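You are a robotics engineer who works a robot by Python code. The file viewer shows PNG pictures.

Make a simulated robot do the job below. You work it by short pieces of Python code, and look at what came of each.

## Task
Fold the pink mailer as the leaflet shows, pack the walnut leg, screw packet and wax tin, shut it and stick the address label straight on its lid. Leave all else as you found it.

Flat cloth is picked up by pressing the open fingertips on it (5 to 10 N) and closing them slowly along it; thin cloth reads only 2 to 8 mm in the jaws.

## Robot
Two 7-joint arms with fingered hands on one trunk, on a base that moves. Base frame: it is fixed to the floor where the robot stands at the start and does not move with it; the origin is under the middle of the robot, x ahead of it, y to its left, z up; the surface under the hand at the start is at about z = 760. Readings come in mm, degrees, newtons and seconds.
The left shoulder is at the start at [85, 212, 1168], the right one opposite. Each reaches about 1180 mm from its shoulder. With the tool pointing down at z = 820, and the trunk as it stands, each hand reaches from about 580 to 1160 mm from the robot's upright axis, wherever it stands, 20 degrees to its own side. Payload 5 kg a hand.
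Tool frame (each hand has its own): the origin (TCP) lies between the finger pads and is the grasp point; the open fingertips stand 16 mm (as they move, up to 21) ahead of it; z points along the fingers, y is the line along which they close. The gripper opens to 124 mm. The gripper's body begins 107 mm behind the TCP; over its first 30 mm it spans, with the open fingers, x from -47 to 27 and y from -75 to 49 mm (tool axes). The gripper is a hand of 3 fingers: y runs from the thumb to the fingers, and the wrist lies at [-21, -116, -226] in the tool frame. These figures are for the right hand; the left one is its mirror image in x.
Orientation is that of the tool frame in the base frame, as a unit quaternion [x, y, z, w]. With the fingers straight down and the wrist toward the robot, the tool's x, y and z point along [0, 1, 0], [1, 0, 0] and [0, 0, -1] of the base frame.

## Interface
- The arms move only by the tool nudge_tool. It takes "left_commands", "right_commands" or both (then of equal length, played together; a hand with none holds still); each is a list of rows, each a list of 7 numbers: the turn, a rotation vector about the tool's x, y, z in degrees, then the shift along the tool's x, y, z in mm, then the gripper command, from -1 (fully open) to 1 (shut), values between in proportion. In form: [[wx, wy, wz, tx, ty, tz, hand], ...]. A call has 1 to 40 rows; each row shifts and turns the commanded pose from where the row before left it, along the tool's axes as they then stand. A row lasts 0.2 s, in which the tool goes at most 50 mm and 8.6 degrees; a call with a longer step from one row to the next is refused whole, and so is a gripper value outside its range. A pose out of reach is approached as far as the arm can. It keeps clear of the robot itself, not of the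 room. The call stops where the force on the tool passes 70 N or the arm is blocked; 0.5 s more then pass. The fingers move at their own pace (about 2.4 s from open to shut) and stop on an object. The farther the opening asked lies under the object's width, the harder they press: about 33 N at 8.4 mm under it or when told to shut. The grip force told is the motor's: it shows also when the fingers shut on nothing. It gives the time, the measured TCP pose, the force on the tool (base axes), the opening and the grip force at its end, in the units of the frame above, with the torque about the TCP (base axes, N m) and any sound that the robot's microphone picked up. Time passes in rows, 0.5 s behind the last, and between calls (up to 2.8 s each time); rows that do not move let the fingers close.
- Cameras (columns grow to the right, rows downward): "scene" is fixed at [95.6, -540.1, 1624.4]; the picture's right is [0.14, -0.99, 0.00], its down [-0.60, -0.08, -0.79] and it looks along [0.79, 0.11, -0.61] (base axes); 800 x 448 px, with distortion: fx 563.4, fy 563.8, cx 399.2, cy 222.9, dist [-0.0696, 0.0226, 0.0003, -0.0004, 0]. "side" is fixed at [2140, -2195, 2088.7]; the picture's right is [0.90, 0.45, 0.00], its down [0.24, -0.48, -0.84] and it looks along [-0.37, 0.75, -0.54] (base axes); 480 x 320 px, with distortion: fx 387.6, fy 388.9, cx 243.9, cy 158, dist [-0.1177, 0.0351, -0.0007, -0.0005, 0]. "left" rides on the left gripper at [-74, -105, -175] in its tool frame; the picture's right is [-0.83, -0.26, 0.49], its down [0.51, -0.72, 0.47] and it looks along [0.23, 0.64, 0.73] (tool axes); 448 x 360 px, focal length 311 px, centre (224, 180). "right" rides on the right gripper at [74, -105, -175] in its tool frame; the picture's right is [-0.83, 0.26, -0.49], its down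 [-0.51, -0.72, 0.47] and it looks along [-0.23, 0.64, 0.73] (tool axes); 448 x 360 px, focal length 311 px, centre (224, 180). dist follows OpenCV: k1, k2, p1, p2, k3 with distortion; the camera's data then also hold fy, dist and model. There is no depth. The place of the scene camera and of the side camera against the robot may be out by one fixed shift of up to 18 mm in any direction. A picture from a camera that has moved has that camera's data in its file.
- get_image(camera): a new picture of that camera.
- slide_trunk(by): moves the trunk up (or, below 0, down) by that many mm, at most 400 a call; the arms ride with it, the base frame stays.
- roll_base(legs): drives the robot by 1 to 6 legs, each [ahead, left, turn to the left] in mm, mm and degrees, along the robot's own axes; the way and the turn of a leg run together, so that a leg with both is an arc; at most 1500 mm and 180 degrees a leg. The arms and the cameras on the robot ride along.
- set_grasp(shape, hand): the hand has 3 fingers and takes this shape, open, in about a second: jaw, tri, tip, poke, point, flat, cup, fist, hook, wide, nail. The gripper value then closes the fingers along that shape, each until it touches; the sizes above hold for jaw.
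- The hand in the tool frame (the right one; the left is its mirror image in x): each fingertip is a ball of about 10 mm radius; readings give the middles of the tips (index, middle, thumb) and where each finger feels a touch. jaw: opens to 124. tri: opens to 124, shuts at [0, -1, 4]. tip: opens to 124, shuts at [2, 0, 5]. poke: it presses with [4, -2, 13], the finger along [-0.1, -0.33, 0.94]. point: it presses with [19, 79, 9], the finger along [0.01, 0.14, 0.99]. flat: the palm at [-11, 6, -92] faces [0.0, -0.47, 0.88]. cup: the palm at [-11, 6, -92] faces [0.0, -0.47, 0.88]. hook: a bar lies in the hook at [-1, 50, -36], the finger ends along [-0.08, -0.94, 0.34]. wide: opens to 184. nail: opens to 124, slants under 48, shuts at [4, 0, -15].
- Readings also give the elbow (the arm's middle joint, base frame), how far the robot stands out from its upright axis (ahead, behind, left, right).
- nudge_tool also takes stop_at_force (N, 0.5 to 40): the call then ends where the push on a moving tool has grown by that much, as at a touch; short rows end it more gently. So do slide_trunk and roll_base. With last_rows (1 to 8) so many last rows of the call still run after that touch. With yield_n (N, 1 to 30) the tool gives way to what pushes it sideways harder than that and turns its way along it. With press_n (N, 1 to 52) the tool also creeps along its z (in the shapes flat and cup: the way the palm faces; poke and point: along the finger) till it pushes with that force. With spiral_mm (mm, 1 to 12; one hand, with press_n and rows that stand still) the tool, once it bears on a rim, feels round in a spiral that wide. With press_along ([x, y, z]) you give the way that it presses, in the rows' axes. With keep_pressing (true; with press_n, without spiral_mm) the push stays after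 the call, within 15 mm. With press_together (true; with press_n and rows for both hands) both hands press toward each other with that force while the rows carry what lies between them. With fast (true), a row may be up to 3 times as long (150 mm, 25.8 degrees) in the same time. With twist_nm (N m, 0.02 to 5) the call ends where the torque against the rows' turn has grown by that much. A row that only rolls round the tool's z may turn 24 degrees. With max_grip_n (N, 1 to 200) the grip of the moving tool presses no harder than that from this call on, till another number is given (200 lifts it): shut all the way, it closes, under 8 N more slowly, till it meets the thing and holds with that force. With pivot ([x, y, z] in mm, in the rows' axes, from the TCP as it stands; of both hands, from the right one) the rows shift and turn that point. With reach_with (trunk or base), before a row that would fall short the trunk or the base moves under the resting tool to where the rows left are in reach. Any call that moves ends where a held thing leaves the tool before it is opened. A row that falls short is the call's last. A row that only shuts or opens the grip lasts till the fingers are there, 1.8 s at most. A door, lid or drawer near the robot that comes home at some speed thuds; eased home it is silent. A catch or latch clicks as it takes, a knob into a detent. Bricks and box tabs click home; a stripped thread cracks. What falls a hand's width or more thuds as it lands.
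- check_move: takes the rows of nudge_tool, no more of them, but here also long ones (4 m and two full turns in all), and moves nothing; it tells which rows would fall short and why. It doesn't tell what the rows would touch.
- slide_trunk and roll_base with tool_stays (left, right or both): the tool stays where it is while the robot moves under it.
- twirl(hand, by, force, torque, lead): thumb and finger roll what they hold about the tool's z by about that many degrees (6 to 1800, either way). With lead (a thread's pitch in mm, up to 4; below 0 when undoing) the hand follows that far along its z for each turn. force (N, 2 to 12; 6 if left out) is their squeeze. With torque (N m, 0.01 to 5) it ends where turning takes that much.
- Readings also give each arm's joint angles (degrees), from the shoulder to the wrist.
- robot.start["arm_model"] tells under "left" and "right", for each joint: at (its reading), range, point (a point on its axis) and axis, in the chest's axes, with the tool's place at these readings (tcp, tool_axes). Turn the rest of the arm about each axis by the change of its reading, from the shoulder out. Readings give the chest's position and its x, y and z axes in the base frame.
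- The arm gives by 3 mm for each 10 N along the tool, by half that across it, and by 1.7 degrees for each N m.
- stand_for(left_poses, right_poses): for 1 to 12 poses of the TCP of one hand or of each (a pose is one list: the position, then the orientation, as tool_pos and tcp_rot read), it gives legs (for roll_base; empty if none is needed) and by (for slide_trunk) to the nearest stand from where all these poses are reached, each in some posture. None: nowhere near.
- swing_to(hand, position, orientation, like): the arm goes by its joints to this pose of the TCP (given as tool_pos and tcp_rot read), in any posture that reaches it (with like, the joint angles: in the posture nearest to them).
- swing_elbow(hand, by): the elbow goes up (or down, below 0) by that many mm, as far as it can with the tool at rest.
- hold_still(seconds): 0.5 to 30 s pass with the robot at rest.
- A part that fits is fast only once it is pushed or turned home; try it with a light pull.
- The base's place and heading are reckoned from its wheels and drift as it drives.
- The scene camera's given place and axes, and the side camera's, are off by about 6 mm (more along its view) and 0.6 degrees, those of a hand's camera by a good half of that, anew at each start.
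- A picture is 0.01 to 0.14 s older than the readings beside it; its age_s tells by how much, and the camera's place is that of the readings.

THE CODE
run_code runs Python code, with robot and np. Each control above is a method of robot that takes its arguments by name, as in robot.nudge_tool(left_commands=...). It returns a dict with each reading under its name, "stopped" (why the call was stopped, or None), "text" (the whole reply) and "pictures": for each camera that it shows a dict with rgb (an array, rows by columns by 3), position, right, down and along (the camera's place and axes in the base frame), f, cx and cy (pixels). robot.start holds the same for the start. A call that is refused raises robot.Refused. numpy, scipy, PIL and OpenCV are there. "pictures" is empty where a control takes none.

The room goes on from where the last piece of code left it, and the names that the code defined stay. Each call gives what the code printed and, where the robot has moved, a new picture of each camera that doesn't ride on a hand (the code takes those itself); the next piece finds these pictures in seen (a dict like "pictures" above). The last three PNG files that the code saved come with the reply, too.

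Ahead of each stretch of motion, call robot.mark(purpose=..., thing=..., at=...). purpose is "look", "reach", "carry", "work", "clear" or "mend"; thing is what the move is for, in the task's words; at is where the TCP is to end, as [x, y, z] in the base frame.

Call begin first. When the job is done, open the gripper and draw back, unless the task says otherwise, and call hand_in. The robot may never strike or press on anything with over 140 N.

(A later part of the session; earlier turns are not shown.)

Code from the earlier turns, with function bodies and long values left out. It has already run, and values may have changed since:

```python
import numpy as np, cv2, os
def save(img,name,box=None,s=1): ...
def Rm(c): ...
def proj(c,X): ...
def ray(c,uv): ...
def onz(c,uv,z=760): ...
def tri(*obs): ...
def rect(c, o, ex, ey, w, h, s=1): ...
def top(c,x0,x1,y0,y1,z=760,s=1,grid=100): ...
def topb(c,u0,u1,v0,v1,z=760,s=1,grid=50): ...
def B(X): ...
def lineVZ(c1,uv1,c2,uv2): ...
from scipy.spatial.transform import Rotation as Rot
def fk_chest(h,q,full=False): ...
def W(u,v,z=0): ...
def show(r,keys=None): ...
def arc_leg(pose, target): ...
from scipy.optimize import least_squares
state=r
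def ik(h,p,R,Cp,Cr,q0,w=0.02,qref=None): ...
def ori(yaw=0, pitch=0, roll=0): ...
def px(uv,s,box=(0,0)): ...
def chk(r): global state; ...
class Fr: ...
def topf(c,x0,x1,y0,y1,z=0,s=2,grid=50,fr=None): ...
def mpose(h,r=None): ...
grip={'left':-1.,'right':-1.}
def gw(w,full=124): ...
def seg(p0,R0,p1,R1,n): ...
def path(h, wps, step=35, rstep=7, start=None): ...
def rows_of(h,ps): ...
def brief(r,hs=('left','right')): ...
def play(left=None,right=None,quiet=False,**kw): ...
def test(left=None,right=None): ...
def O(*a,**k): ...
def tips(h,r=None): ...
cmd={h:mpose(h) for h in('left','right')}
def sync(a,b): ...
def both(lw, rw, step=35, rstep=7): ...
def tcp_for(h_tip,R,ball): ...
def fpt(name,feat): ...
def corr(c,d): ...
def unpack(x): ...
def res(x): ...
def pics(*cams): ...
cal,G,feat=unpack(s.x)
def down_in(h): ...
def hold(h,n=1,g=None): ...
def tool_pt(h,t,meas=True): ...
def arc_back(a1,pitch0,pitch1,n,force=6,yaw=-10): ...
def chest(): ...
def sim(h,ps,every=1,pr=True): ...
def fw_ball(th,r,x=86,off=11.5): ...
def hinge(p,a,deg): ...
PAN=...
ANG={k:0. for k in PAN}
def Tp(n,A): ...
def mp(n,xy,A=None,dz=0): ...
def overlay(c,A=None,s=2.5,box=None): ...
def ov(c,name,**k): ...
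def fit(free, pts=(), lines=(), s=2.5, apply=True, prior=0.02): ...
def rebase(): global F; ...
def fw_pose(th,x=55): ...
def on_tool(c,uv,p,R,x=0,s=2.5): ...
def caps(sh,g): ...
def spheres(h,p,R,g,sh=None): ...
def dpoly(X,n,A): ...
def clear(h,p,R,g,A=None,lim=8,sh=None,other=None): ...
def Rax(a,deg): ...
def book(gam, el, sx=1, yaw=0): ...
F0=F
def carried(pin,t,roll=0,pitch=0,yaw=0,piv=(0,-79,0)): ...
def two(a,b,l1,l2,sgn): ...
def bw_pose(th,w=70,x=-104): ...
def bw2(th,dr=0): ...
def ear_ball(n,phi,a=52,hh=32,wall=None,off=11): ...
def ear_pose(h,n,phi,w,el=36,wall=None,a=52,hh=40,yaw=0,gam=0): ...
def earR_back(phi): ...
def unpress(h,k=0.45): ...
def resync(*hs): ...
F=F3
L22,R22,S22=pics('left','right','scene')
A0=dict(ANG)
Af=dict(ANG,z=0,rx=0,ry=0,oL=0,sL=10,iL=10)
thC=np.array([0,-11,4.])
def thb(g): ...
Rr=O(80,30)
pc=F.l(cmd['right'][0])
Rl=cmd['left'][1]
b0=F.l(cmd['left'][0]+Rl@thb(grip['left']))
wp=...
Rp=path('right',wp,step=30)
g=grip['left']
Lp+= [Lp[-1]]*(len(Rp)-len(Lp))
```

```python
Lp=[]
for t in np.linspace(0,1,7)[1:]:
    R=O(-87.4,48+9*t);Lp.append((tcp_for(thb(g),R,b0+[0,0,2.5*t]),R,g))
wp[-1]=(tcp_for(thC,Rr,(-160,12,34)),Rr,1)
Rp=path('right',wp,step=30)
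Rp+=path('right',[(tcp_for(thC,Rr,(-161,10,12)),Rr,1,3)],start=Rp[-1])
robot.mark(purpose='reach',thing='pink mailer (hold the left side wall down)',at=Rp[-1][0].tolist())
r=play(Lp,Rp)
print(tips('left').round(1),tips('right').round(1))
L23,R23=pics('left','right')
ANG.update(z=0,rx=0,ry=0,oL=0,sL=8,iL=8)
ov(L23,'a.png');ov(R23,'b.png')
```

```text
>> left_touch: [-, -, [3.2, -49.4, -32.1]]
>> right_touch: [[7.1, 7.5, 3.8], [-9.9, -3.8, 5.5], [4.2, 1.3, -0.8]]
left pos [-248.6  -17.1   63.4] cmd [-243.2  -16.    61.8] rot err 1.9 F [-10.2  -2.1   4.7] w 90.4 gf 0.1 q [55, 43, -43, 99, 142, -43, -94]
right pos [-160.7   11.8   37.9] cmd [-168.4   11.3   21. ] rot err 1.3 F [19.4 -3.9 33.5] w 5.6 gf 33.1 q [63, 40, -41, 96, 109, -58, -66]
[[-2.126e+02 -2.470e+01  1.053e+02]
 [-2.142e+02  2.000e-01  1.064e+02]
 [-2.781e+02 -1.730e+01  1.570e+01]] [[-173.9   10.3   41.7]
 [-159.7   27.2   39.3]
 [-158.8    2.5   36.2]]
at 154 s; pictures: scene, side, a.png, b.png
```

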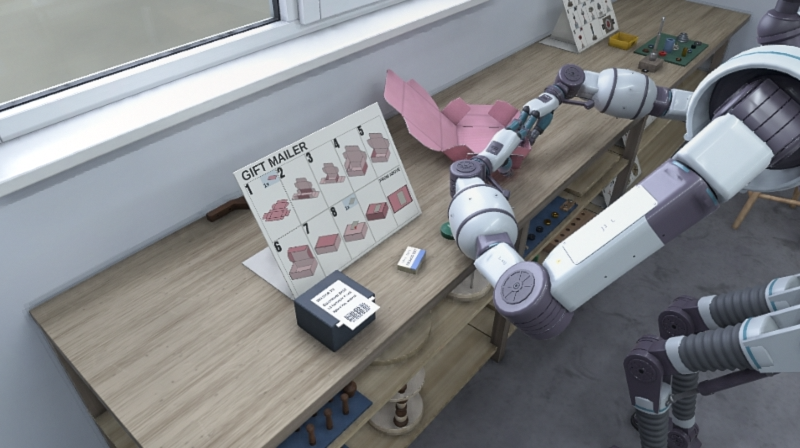

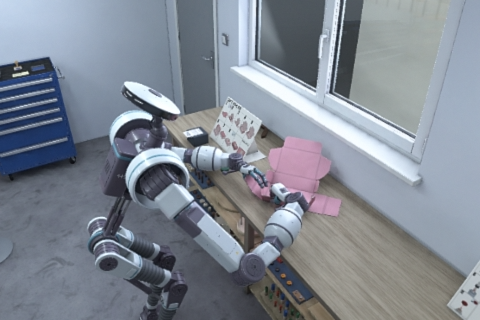

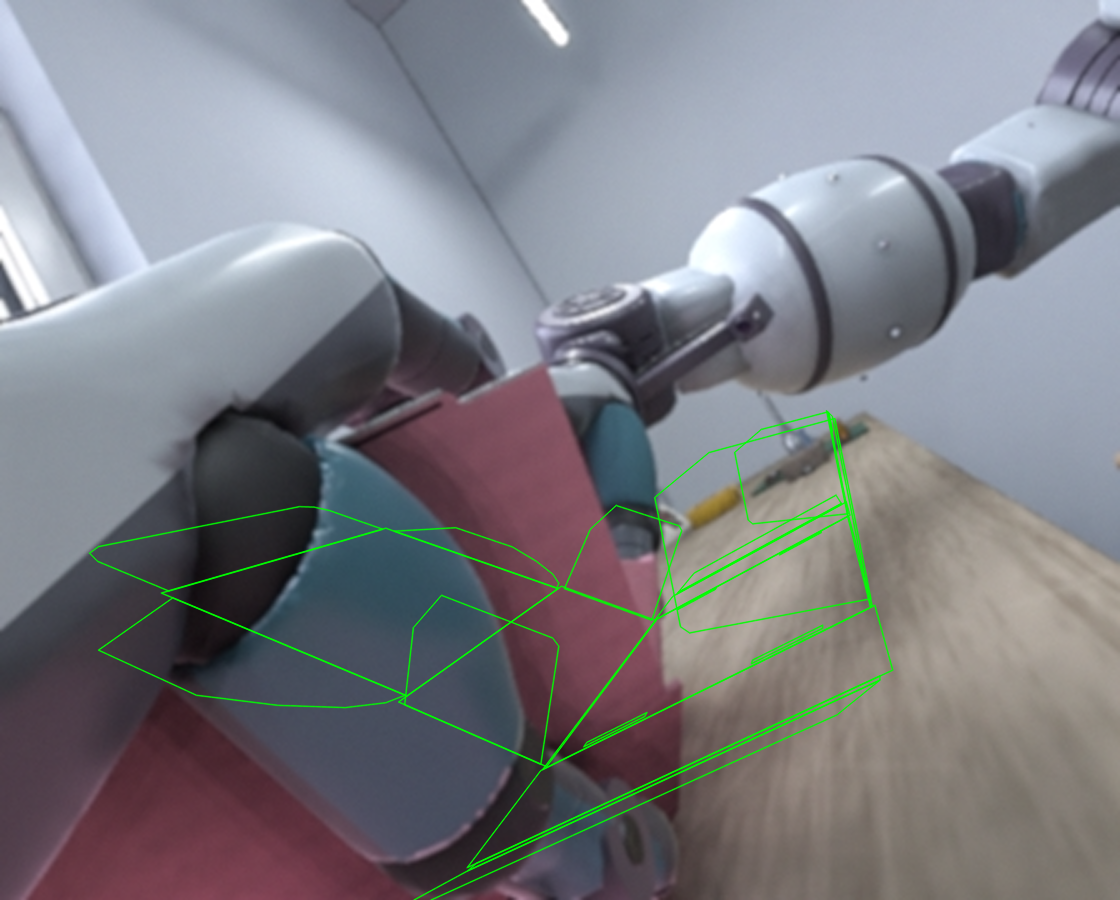

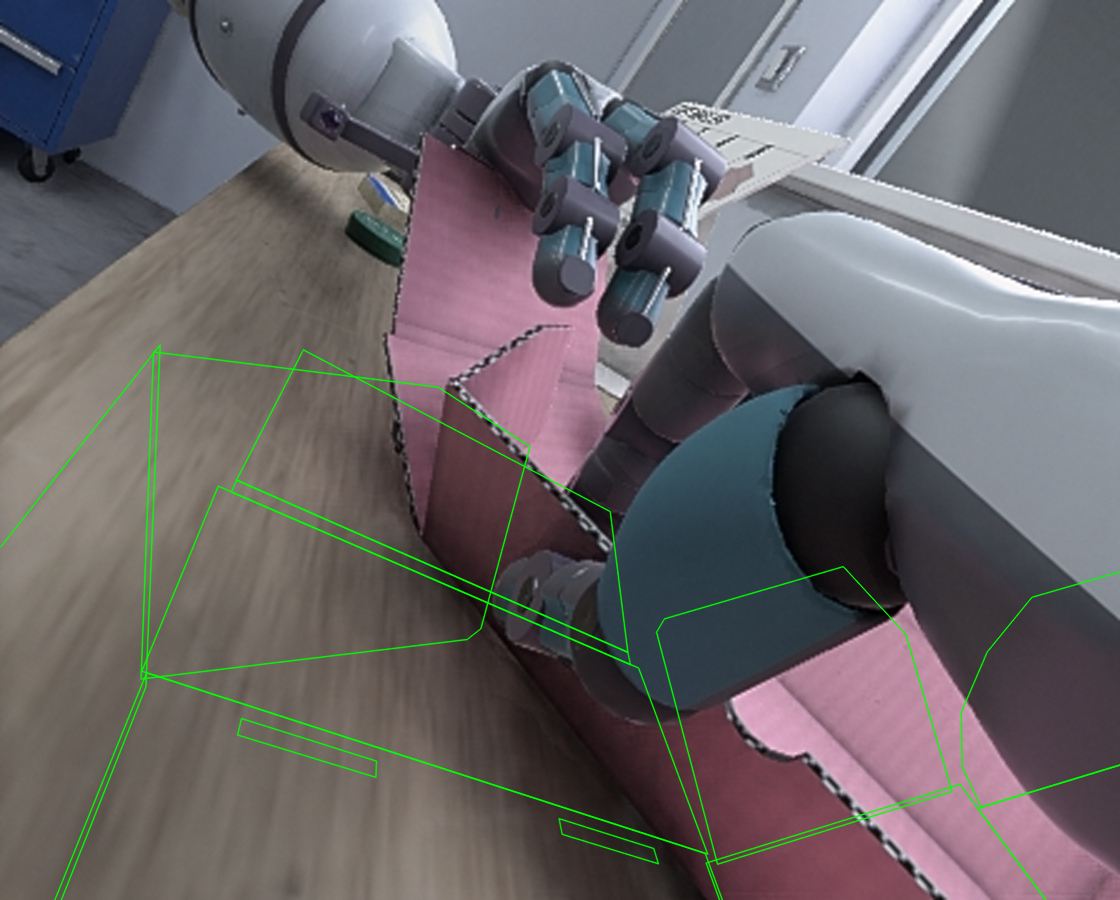

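```python
S23,D23=pics('scene','side')
save(S23,'c.png',box=(370,50,570,210),s=5);save(D23,'d.png',box=(220,120,360,240),s=7);save(R23,'b.png',s=2.5)
print(state['text'])
```

```text
time: 153.7
left_tool_pos: [1476.5, -688.0, 825.4]
left_tcp_rot: [0.758, 0.457, 0.248, 0.394]
left_ft_force: [-9.9, 3.4, 4.7]
left_ft_torque: [0.58, 0.43, 0.24]
left_gripper_width: 90.4
left_grip_force: 0.1
left_shape: jaw
left_fingertips: [[-9.0, 54.7, 5.4], [15.9, 55.2, 4.9], [0.8, -56.0, 2.8]]
left_touch: [-, -, [3.2, -49.4, -32.1]]
left_joint angles: [54.9, 43.1, -43.3, 99.4, 141.9, -43.2, -93.9]
left_elbow: [845.5, -698.4, 883.2]
right_tool_pos: [1566.8, -708.0, 799.9]
right_tcp_rot: [-0.4, 0.876, 0.246, -0.107]
right_ft_force: [14.7, -13.3, 33.5]
right_ft_torque: [0.16, 0.31, 0.01]
right_gripper_width: 5.6
right_grip_force: 33.1
right_shape: jaw
right_fingertips: [[3.8, 12.8, 3.3], [-15.3, 2.1, -0.2], [8.9, -3.9, -0.5]]
right_touch: [[7.1, 7.5, 3.8], [-9.9, -3.8, 5.5], [4.2, 1.3, -0.8]]
right_joint angles: [63.1, 40.3, -40.9, 95.6, 109.1, -58.1, -66.2]
right_elbow: [1695.3, -1269.3, 900.8]
left joints allow a turn about the tool's z of: [130.0, -80.0]
right joints allow a turn about the tool's z of: [200.0, -130.0]
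trunk travel left (down, up): [-397.0, 166.0]
robot x, y, heading: [1109.8, -1213.3, 52.8]
stands out: [749.0, 274.0, 617.0, 601.0]
chest position: [1142.9, -1171.2, 1213.1]
chest axes: [[0.5223, 0.6947, -0.4945], [-0.7991, 0.6013, 0.0007], [0.2978, 0.3947, 0.8692]]
stops so far: 1
at 154 s; pictures: c.png, d.png, b.png
```

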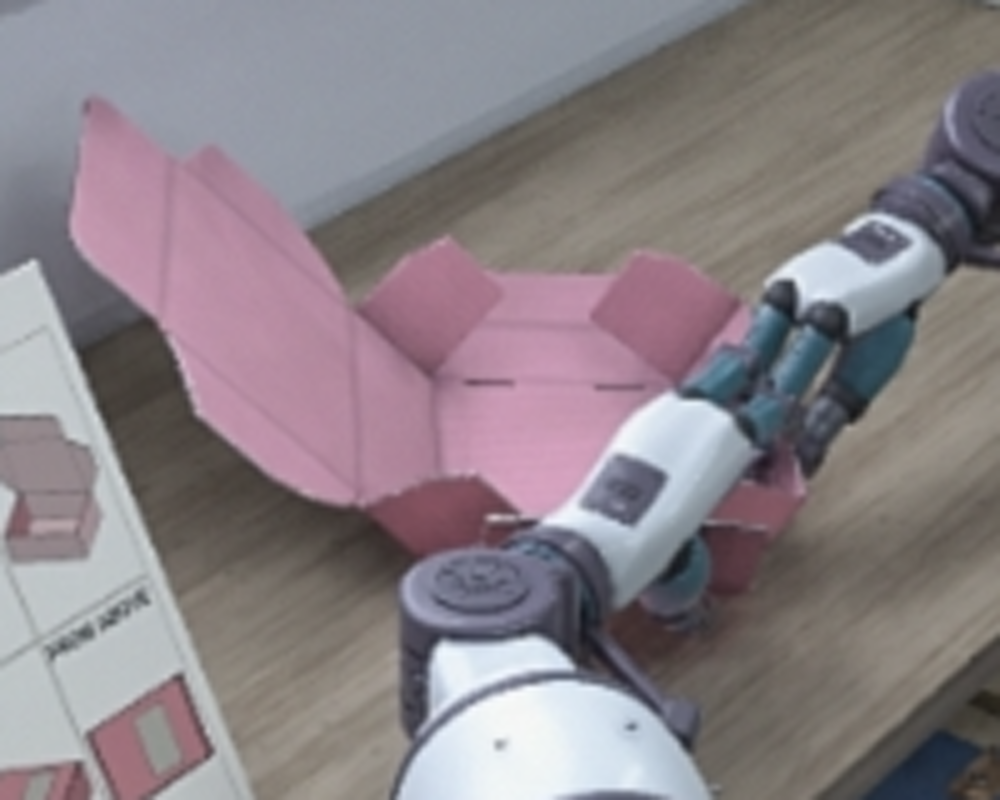

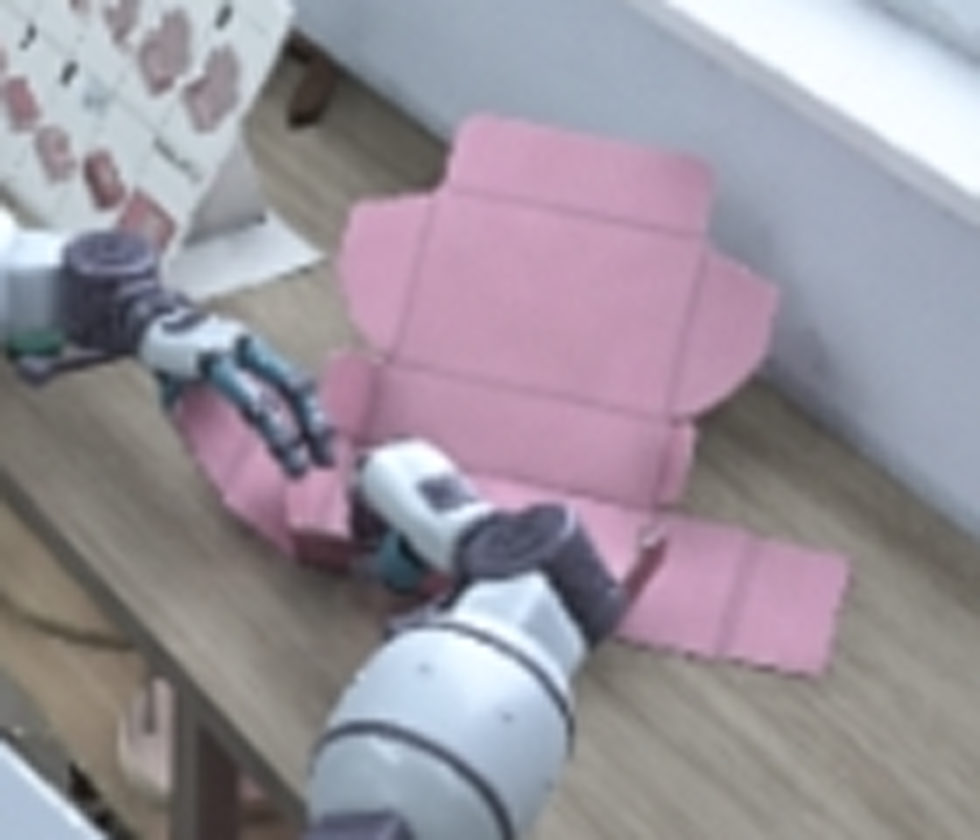

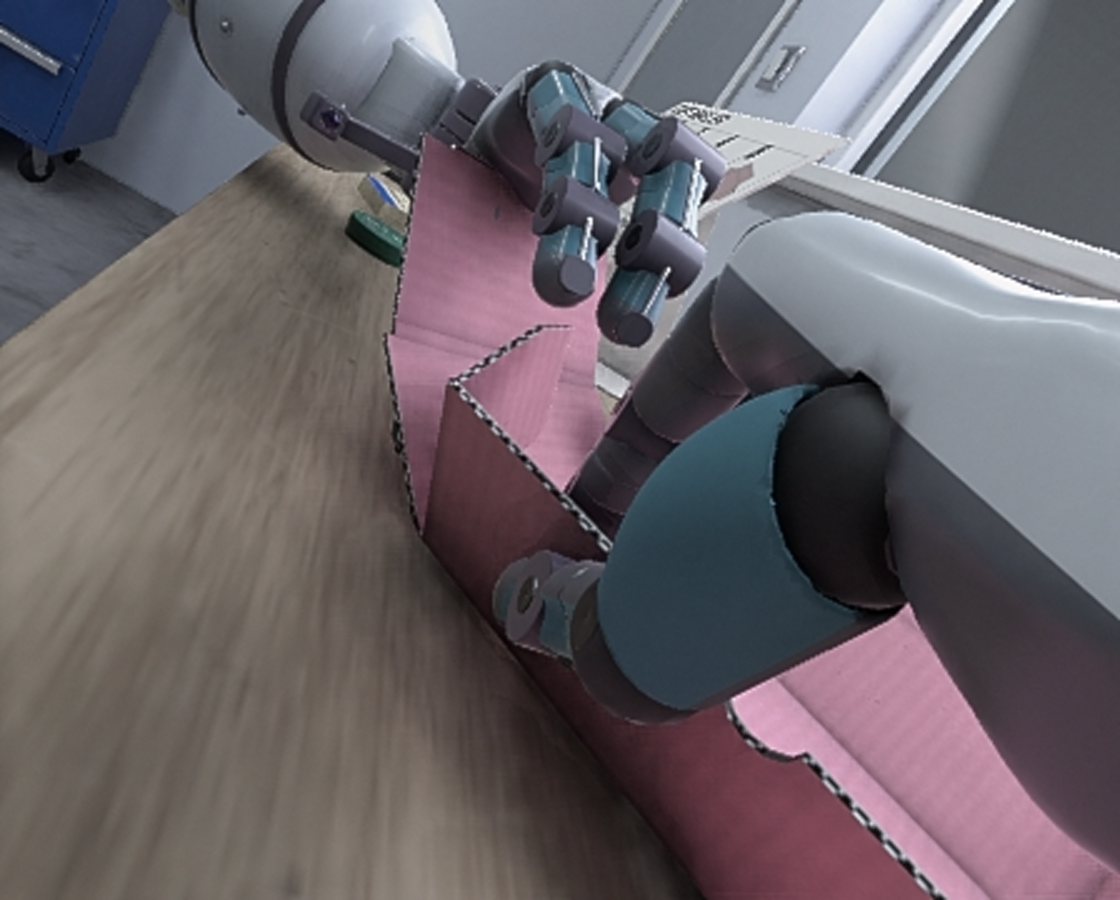

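```python
print(cal)
A22=dict(A0)
sp=[('lid',(-115,310),(222,272)),('lid',(115,310),(412,175)),('wL',(-181,278),(192,348)),('wR',(181,278),(490,176)),('bw',(115,156),(555,345)),('bw',(-115,156),(365,473)),('base',(126,79),(625,432)),('fw',(-123,-154),(730,512)),('base',(-126,-80),(678,615)),('iL',(-280.4,-73),(540,708)),('iR',(280.4,73),(735,353))]
for n,xy,uv in sp:
    print(n,xy,(proj(S22,F.w(mp(n,xy,A22)))[0]-px(uv,5,(420,30,620,190))).round(1))
```

```text
{'left': array([-0.77385145, -2.50732433,  4.88532198, -0.51743864, -0.58596658,
        0.05814321]), 'right': array([ 0.13513444,  2.63751415, -3.82540188,  0.0602043 , -0.01282845,
       -0.23417098])}
lid (-115, 310) [1.3 4. ]
lid (115, 310) [1.1 1.2]
wL (-181, 278) [1.9 4.1]
wR (181, 278) [1.1 2.5]
bw (115, 156) [1.5 2.8]
bw (-115, 156) [4.2 2.5]
base (126, 79) [3.2 2.2]
fw (-123, -154) [1.7 3.5]
base (-126, -80) [3.5 4.1]
iL (-280.4, -73) [3.7 3. ]
iR (280.4, 73) [2.6 2.6]
at 154 s; pictures: none, as the robot has not moved
```

```python
def f(d):
    c=corr(S22,d);e=[]
    for n,xy,uv in sp: e+=list(proj(c,F.w(mp(n,xy,A22)))[0]-px(uv,5,(420,30,620,190)))
    return np.r_[e,d[:3]/12,d[3:]/0.5]
q=least_squares(f,np.zeros(6),loss='soft_l1');print(q.x.round(2),q.fun.round(1));cal['scene']=q.x
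S23,L23,R23=pics('scene','left','right')
def cv(uv,s,box): return tuple((px(uv,s,box)+0.5)*2.5-0.5)
bx=(370,50,570,210)
pts=[(R23,'fw',(-123,-154),(452,382)),(R23,'fw',(-123,-80),(422,535)),(R23,'oL',(-202,-80),(387,335)),(R23,'iL',(-280.4,-73),(425,135)),(R23,'fw',(10,-154),(805,757)),(R23,'eFL',(-173,-149.5),(540,326)),
(L23,'iL',(-280.4,-73),(550,367)),(L23,'oL',(-202,-80),(681,683)),(L23,'base',(-126,-80),(680,815)),
(S23,'base',(126,79),cv((437,378),5,bx)),(S23,'bw',(-115,156),cv((358,503),5,bx)),(S23,'bw',(115,156),cv((355,308),5,bx)),(S23,'lid',(-115,310),cv((162,320),5,bx)),(S23,'lid',(115,310),cv((180,162),5,bx)),(S23,'base',(119.7,42),cv((490,383),5,bx)),(S23,'base',(119.7,-42),cv((620,387),5,bx)),(S23,'eBR',(173,149.5),cv((447,237),5,bx)),(S23,'eFR',(173,-149.5),cv((637,250),5,bx))]
lines=[(R23,'fw',(-123,-154),(123,-154),(940,897)),(R23,'fw',(-123,-80),(123,-80),(705,897))]
ANG.update(x=-140,y=110,yaw=35,z=0,rx=0,ry=0,fw=90,oL=30,sL=10,iL=10)
fit(['x','y','z','yaw','rx','ry','fw','bw','eFL','oL','sL','iL','eBR','eFR'],pts,lines)
ov(L23,'a.png');ov(R23,'b.png');ov(S23,'c.png',s=5,box=bx)
```

```text
[ 4.03  9.62 -5.4  -0.13  0.16 -0.48] [-0.6  0.5 -0.6 -1.7 -0.1  0.5 -0.6 -0.2 -0.6  0.1  1.8 -0.8  0.9 -0.4
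 -1.1  0.5  0.5  1.1  0.6 -0.5  0.5  0.3  0.3  0.8 -0.5 -0.3  0.3 -1. ]
{'x': -175.6, 'y': 128.8, 'z': -1.4, 'yaw': 36.8, 'rx': 0.7, 'ry': -0.1, 'fw': 60.3, 'bw': 41.8, 'eFL': 70.2, 'oL': 34.4, 'sL': 10.2, 'iL': 12.2, 'eBR': 73.0, 'eFR': 66.6} res [ 0.8  0.2  2.4  2.2  0.6  1.7  0.2  2.6 -1.1 -1.9 -0.3  0.6  0.2 -0.6
  0.6 -0.4 -1.1 -0.5  0.2  0.3  1.6 -1.5  0.2  0.9  0.8  1.4 -0.5 -1.2
  1.2  0.7  1.1  0.8 -6.3  3.6 10.1  2.  -0.3  1.5]
at 154 s; pictures: a.png, b.png, c.png
```

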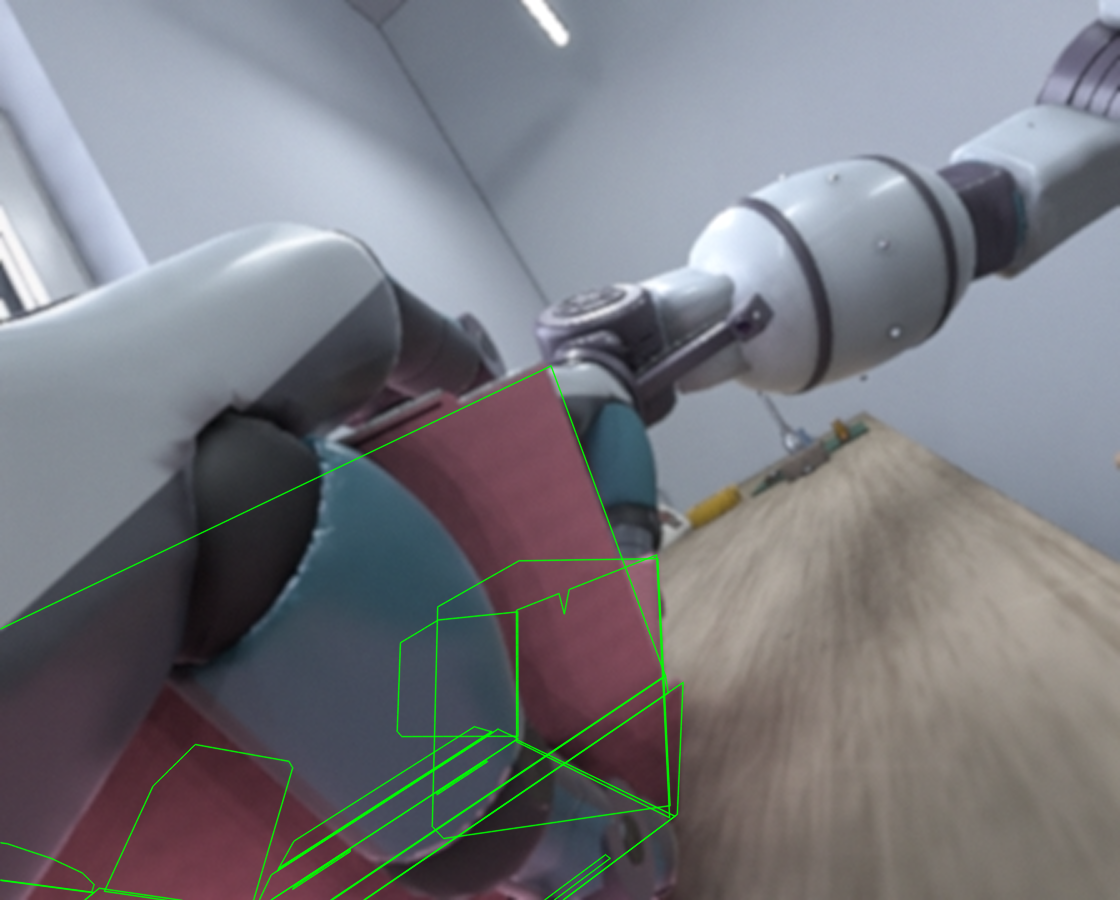

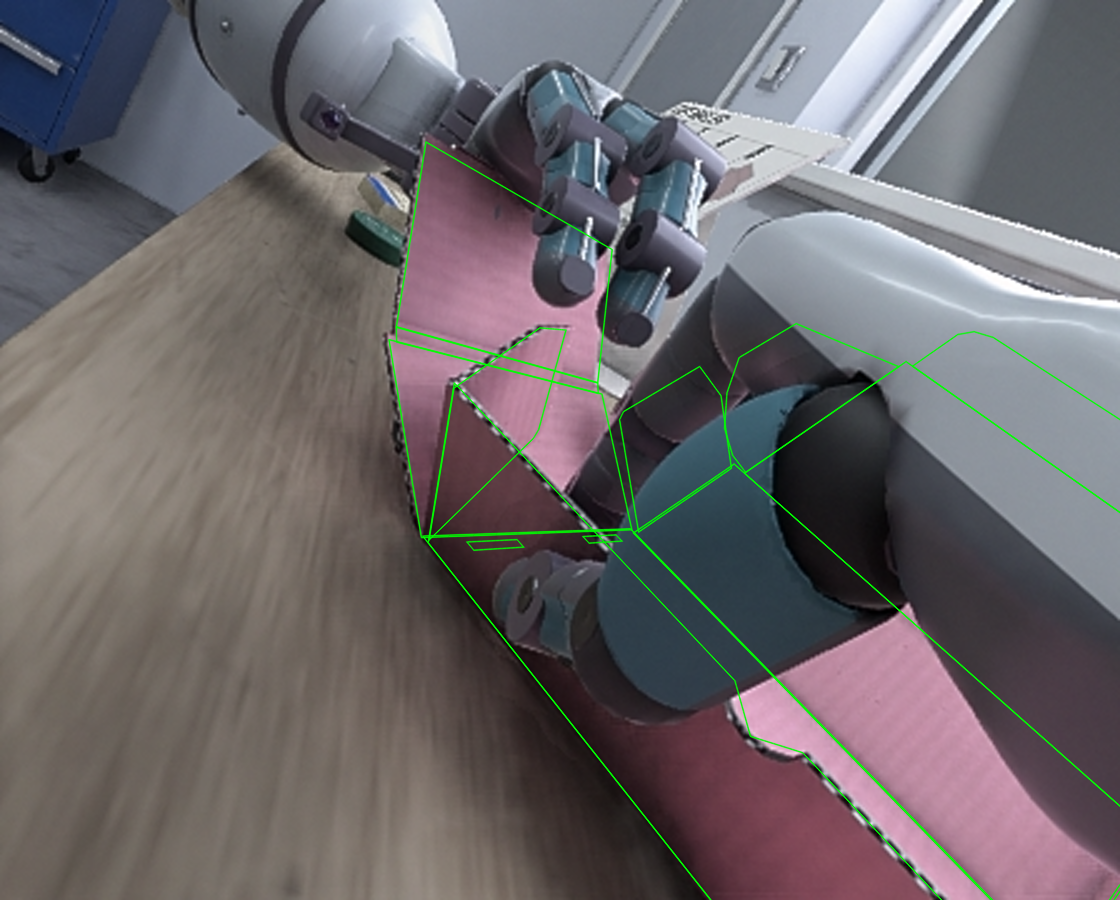

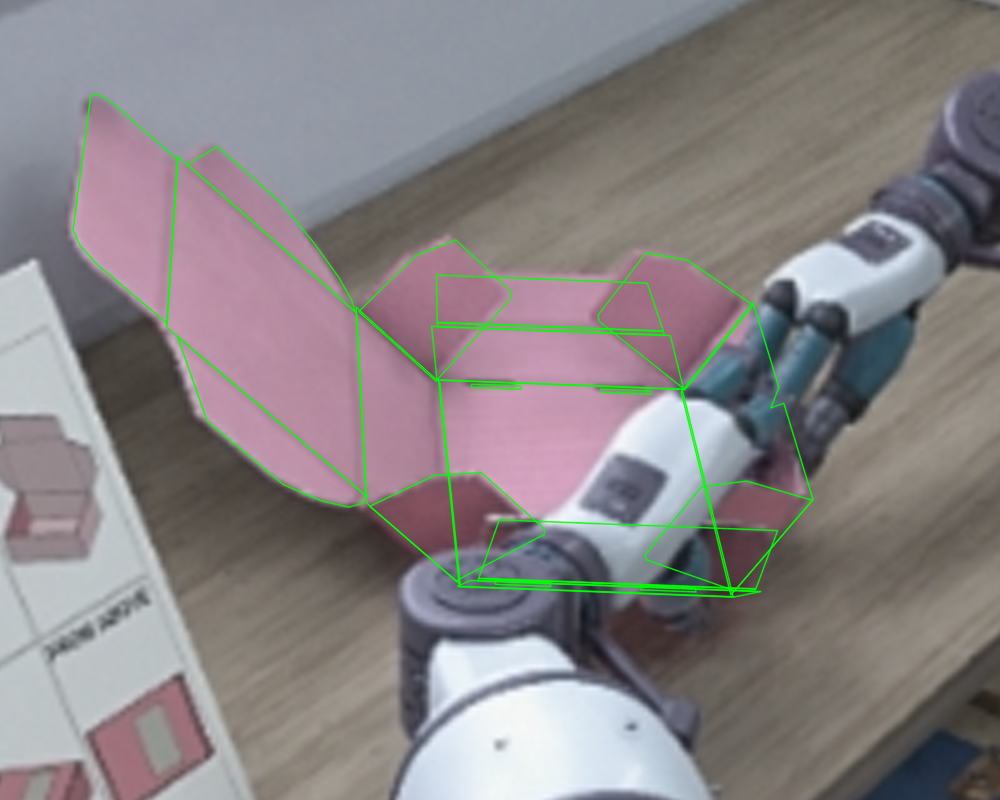

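```python
ANG.update(z=0,rx=0,ry=0)
A1=dict(ANG)
def boxfr(A): return Fr(F.w([A['x'],A['y'],0]),F.ang+A['yaw'])
Fb=boxfr(A1)
pm,Rmm=mpose('right');pin=(Fb.l(pm),Fb.R.T@Rmm);print('pinch in box',pin[0].round(1),pin[1].round(2))
g=grip['left'];Rl=cmd['left'][1];bF=F.l(cmd['left'][0]+Rl@thb(g));bm=tips('left')[2]
t0=Fb.l(F.w(bm));t1=np.array([-247,-3,20.]);print('thumb in box',t0.round(1),bF.round(1))
Rp=[];Lp=[];As=[]
N=12
for i in range(1,N+1):
    t=0.5-0.5*np.cos(np.pi*i/N);t=0.5*t+0.5*i/N
    yaw=A1['yaw']*(1-t);tb=t0+(t1-t0)*min(1,t*1.3)
    bl=bm+(np.array([-283,-15,20.])-bm)*min(1,t*2)
    c=bl-Rax((0,0,1),yaw)@tb
    A=dict(A1,x=c[0],y=c[1],yaw=yaw,oL=34-17*min(1,t*1.5),sL=10-8*min(1,t*1.5),iL=12-10*min(1,t*1.5));Fi=boxfr(A);As.append(A)
    Rp.append((Fi.w(pin[0]+[0,0,1.0]),Fi.R@pin[1],1));Lp.append((tcp_for(thb(g),Rl,bl),Rl,g))
    print(i,c.round(),round(yaw),F.l(Rp[-1][0]).round(),clear('left',*Lp[-1],A,lim=3,other=('right',)+Rp[-1]))
test(Lp,Rp);_=sim('right',Rp,4)
```

```text
pinch in box [ -58.2 -102.6   37.9] [[-0.73 -0.59 -0.35]
 [-0.68  0.62  0.38]
 [-0.01  0.52 -0.86]]
thumb in box [-169.6  -55.5   15.7] [-270.5  -17.2   12.8]
1 [-165.  126.    0.] 35 [-154.    8.   39.] {'thumb/oL': -3, 'thumb/sL': -3, 'heel/iL': 2, 'palm/iL': -1, 'thumb/iL': -9}
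2 [-152.  121.    0.] 33 [-146.    3.   39.] {'thumb/oL': -1, 'thumb/sL': -2, 'thumb/iL': -9}
3 [-136.  114.    1.] 30 [-136.   -4.   39.] {'thumb/oL': 1, 'thumb/sL': 1, 'thumb/iL': -8}
4 [-118.  104.    1.] 26 [-125.  -14.   39.] {'thumb/oL': 2, 'thumb/sL': 2, 'thumb/iL': -8}
5 [-99.  91.   1.] 22 [-114.  -26.   39.] {'thumb/iL': -8}
6 [-81.  75.   2.] 18 [-104.  -41.   39.] {'thumb/iL': -7}
7 [-63.  56.   1.] 14 [-94. -57.  39.] {'thumb/iL': -6}
8 [-48.  37.   0.] 11 [-86. -75.  39.] {'thumb/iL': -6}
9 [-38.  19.   0.] 7 [-83. -90.  39.] {'thumb/iL': -2}
10 [-37.   7.   0.] 4 [ -87. -100.   39.] {'thumb/iL': -2}
11 [-36.  -4.   0.] 2 [ -91. -108.   39.] {'thumb/iL': -2}
12 [-36. -12.   0.] 0 [ -94. -115.   39.] {'thumb/iL': -2}
check(12 rows): every row is in reach
left fingertips at the last pose, as now bent (base frame): [[1498.0, -705.0, 873.0], [1510.0, -683.0, 873.0], [1447.0, -668.0, 782.0]]
right fingertips at the last pose, as now bent (base frame): [[1555.0, -839.0, 804.0], [1575.0, -846.0, 801.0], [1552.0, -856.0, 798.0]]
0 [62, 41, -40, 97, 109, -56, -65] 0.0 elbow [245.0, -419.0, 140.0] wrist [61.0, -18.0, 172.0]
4 [53, 50, -37, 108, 104, -42, -56] 0.0 elbow [293.0, -492.0, 158.0] wrist [90.0, -99.0, 172.0]
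8 [41, 62, -35, 122, 85, -23, -33] 0.0 elbow [343.0, -578.0, 209.0] wrist [95.0, -213.0, 172.0]
11 [28, 57, -24, 129, 59, -26, -11] 0.0 elbow [318.0, -624.0, 168.0] wrist [67.0, -259.0, 172.0]
at 154 s; pictures: scene, side
```

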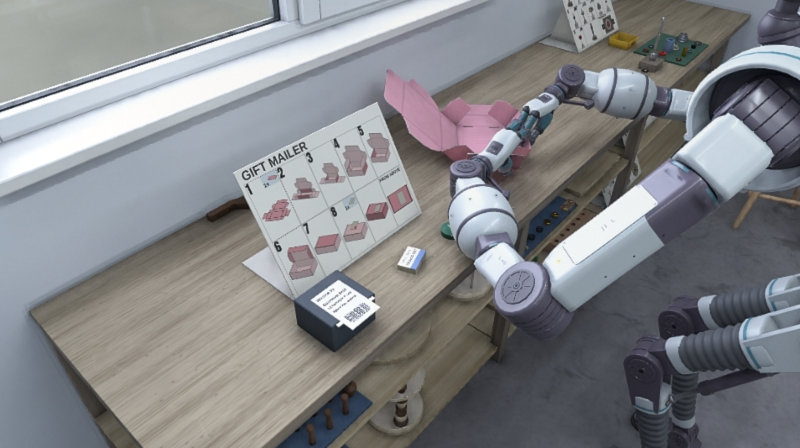

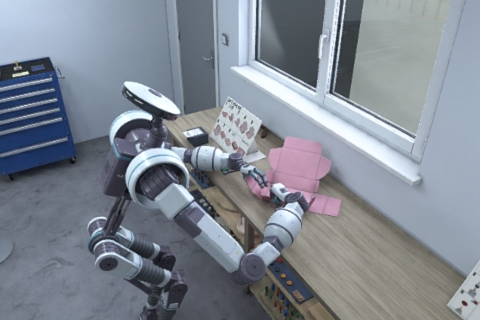

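```python
for i,dz in enumerate([-7,-4,-2,-1]):
    Rp[i]=(Rp[i][0]+np.array([0,0,dz]),)+Rp[i][1:]
robot.mark(purpose='mend',thing='pink mailer (turn it back square after it was dragged)',at=Rp[-1][0].tolist())
r=play(Lp,Rp)
print(tips('left').round(1),tips('right').round(1),r['right_fingertips'])
L24,R24,S24=pics('left','right','scene')
ANG.update(As[-1])
ov(L24,'a.png');ov(R24,'b.png');ov(S24,'c.png',s=5,box=(420,30,620,190))
```

```text
>> left_touch: [-, -, [-7.1, -32.5, -78.1]]
>> right_touch: [[14.0, 5.6, 4.9], [-12.6, -4.1, 1.6], [10.2, 1.0, 1.5]]
left pos [-255.   -12.3   67.8] cmd [-255.7  -13.8   69. ] rot err 0.4 F [ 0.1 -0.1  0.5] w 87.6 gf 0.0 q [54, 43, -42, 99, 143, -45, -94]
right pos [ -92.9 -114.3   40.4] cmd [ -94.2 -114.6   38.9] rot err 0.3 F [1.9 0.4 3.6] w 1.3 gf 33.1 q [32, 61, -29, 129, 56, -22, -6]
[[-220.1  -19.6  110.6]
 [-221.5    5.2  111.3]
 [-283.4  -12.9   19.4]] [[-110.5 -113.7   42.2]
 [ -84.4 -101.4   39.8]
 [ -99.8 -126.    35.1]] [[12.5, 11.6, 4.8], [-15.0, 2.8, 2.6], [13.1, -6.0, 2.4]]
at 157 s; pictures: scene, side, a.png, b.png, c.png
```

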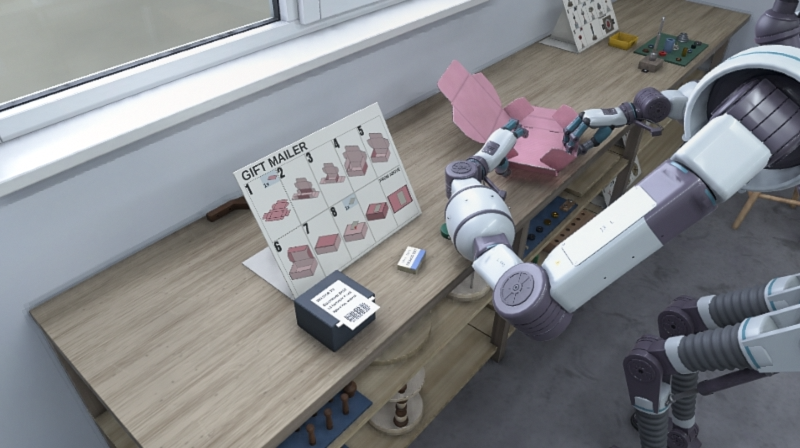

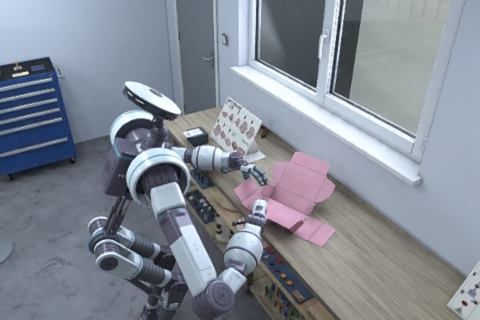

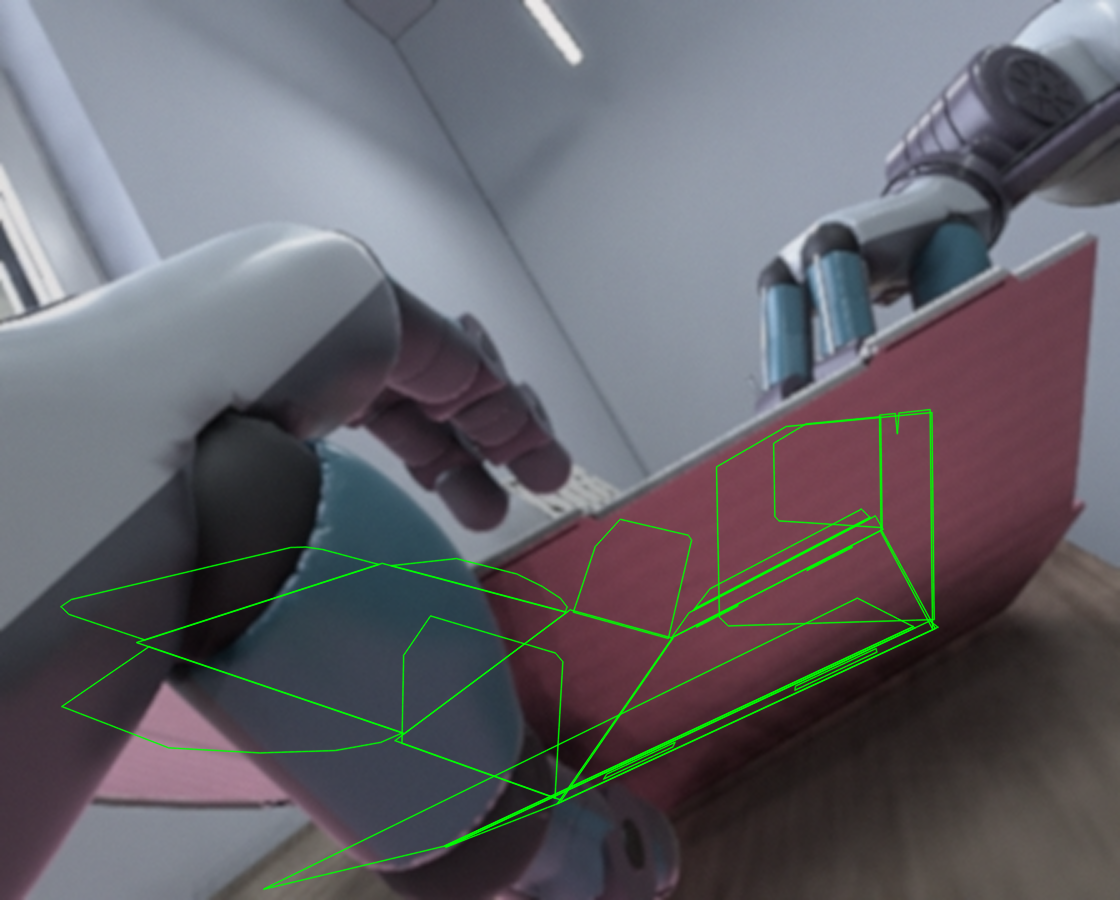

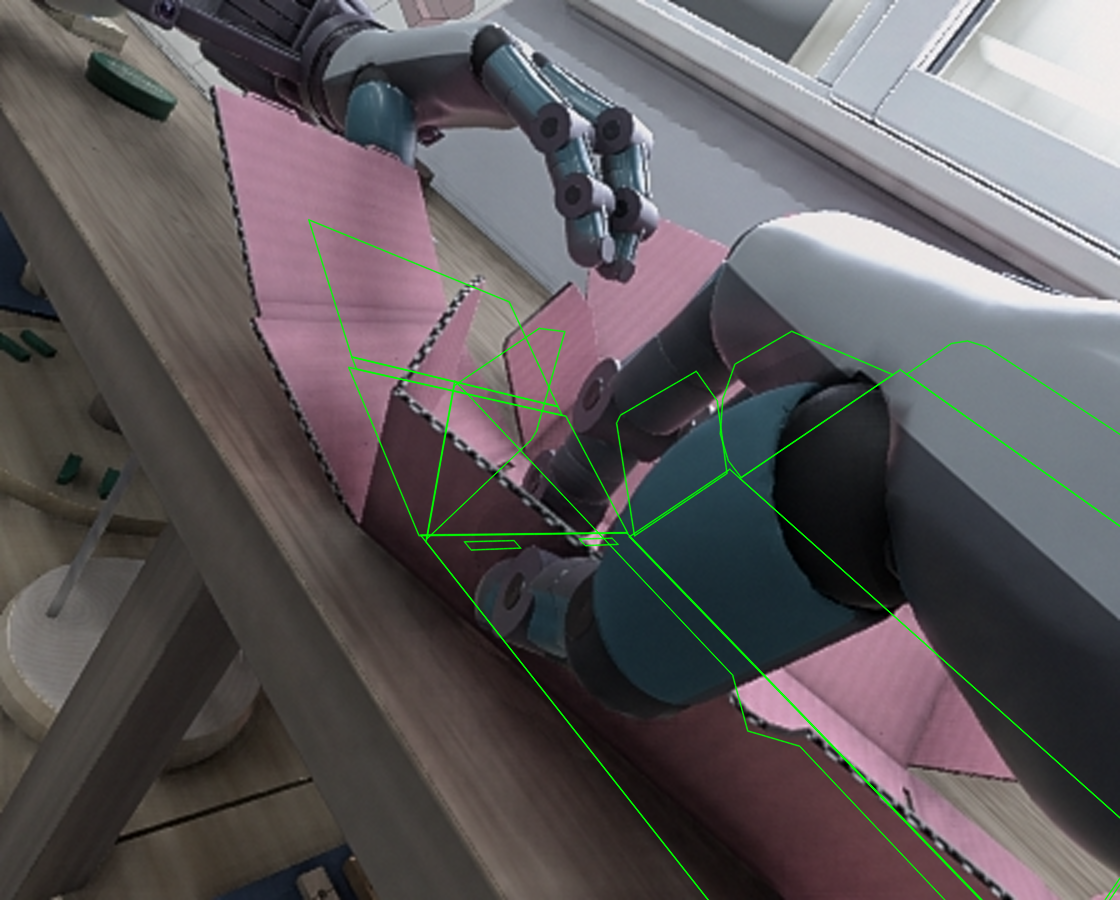

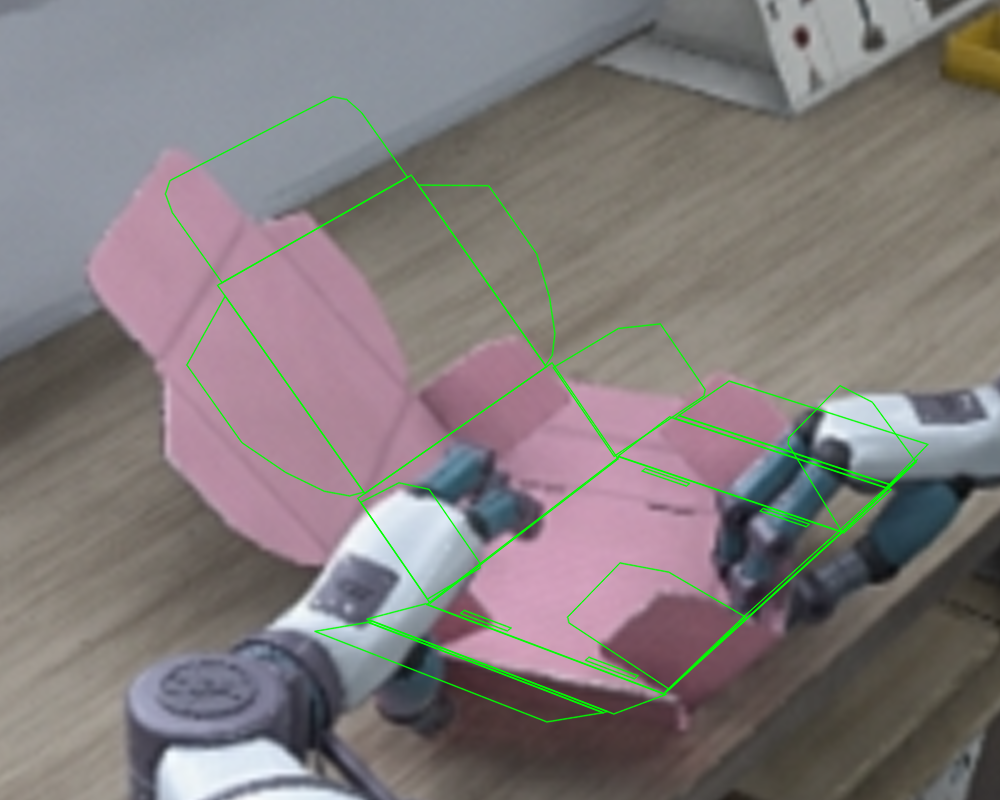

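```python
bx=(420,30,620,190)
pts=[(R24,'fw',(-123,-154),(397,392)),(R24,'fw',(-123,-80),(360,523)),(R24,'oL',(-202,-80),(253,320)),(R24,'iL',(-280.4,-73),(212,88)),(R24,'iL',(-280.4,73),(418,172)),(R24,'fw',(10,-154),(808,733)),(R24,'eFL',(-197,-136.4),(480,278)),(R24,'eBL',(-197,136.4),(570,285)),(R24,'base',(124.5,80),(908,765)),
(L24,'iL',(-280.4,-73),(1097,238)),(L24,'oL',(-202,-80),(1084,505)),(L24,'base',(-126,-80),(1005,612)),(L24,'wL',(-181,278),(92,803)),
(S24,'bw',(115,156),cv((412,395),5,bx)),(S24,'lid',(-115,310),cv((160,365),5,bx)),(S24,'lid',(115,310),cv((248,218),5,bx)),(S24,'base',(119.7,42),cv((540,485),5,bx)),(S24,'base',(119.7,-42),cv((672,508),5,bx))]
lines=[(R24,'fw',(-123,-154),(123,-154),(1005,895))]
ANG.update(x=-70,y=0,yaw=20,oL=30)
fit(['x','y','z','yaw','rx','ry','fw','bw','eFL','oL','sL','iL','eBL'],pts,lines)
ov(L24,'a.png');ov(R24,'b.png');ov(S24,'c.png',s=5,box=bx)
Fb=boxfr(ANG);print(Fb.l(F.w(tips('left'))).round(1),Fb.l(F.w(tips('right'))).round(1),B(Fb.o))
```

```text
{'x': -79.0, 'y': 4.4, 'z': -0.9, 'yaw': 19.9, 'rx': -0.2, 'ry': -0.1, 'fw': 54.5, 'bw': 40.0, 'eFL': 70.7, 'oL': 25.4, 'sL': 15.1, 'iL': 0.8, 'eBL': 62.5} res [-2.000e-01  0.000e+00  3.500e+00  5.000e-01  3.100e+00  8.000e-01
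  3.700e+00  3.200e+00  6.000e-01  3.000e+00 -1.600e+00 -1.300e+00
  0.000e+00 -1.000e-01 -1.000e-01  6.000e-01  1.600e+00  4.100e+00
  4.000e-01 -1.000e-01  8.000e-01 -1.100e+00  9.000e-01 -2.500e+00
 -1.178e+02 -2.600e+00 -1.300e+00  8.000e-01 -3.300e+00  3.300e+00
 -2.200e+00  2.500e+00  8.000e-01  6.000e-01  5.000e-01  2.000e-01
 -3.000e-01]
[[-140.9   25.4  110.6]
 [-133.8   49.3  111.3]
 [-198.1   53.3   19.4]] [[ -69.8 -100.3   42.2]
 [ -41.1  -97.6   39.8]
 [ -64.  -115.5   35.1]] [1783.7888308   239.84325034  762.        ]
at 157 s; pictures: a.png, b.png, c.png
```

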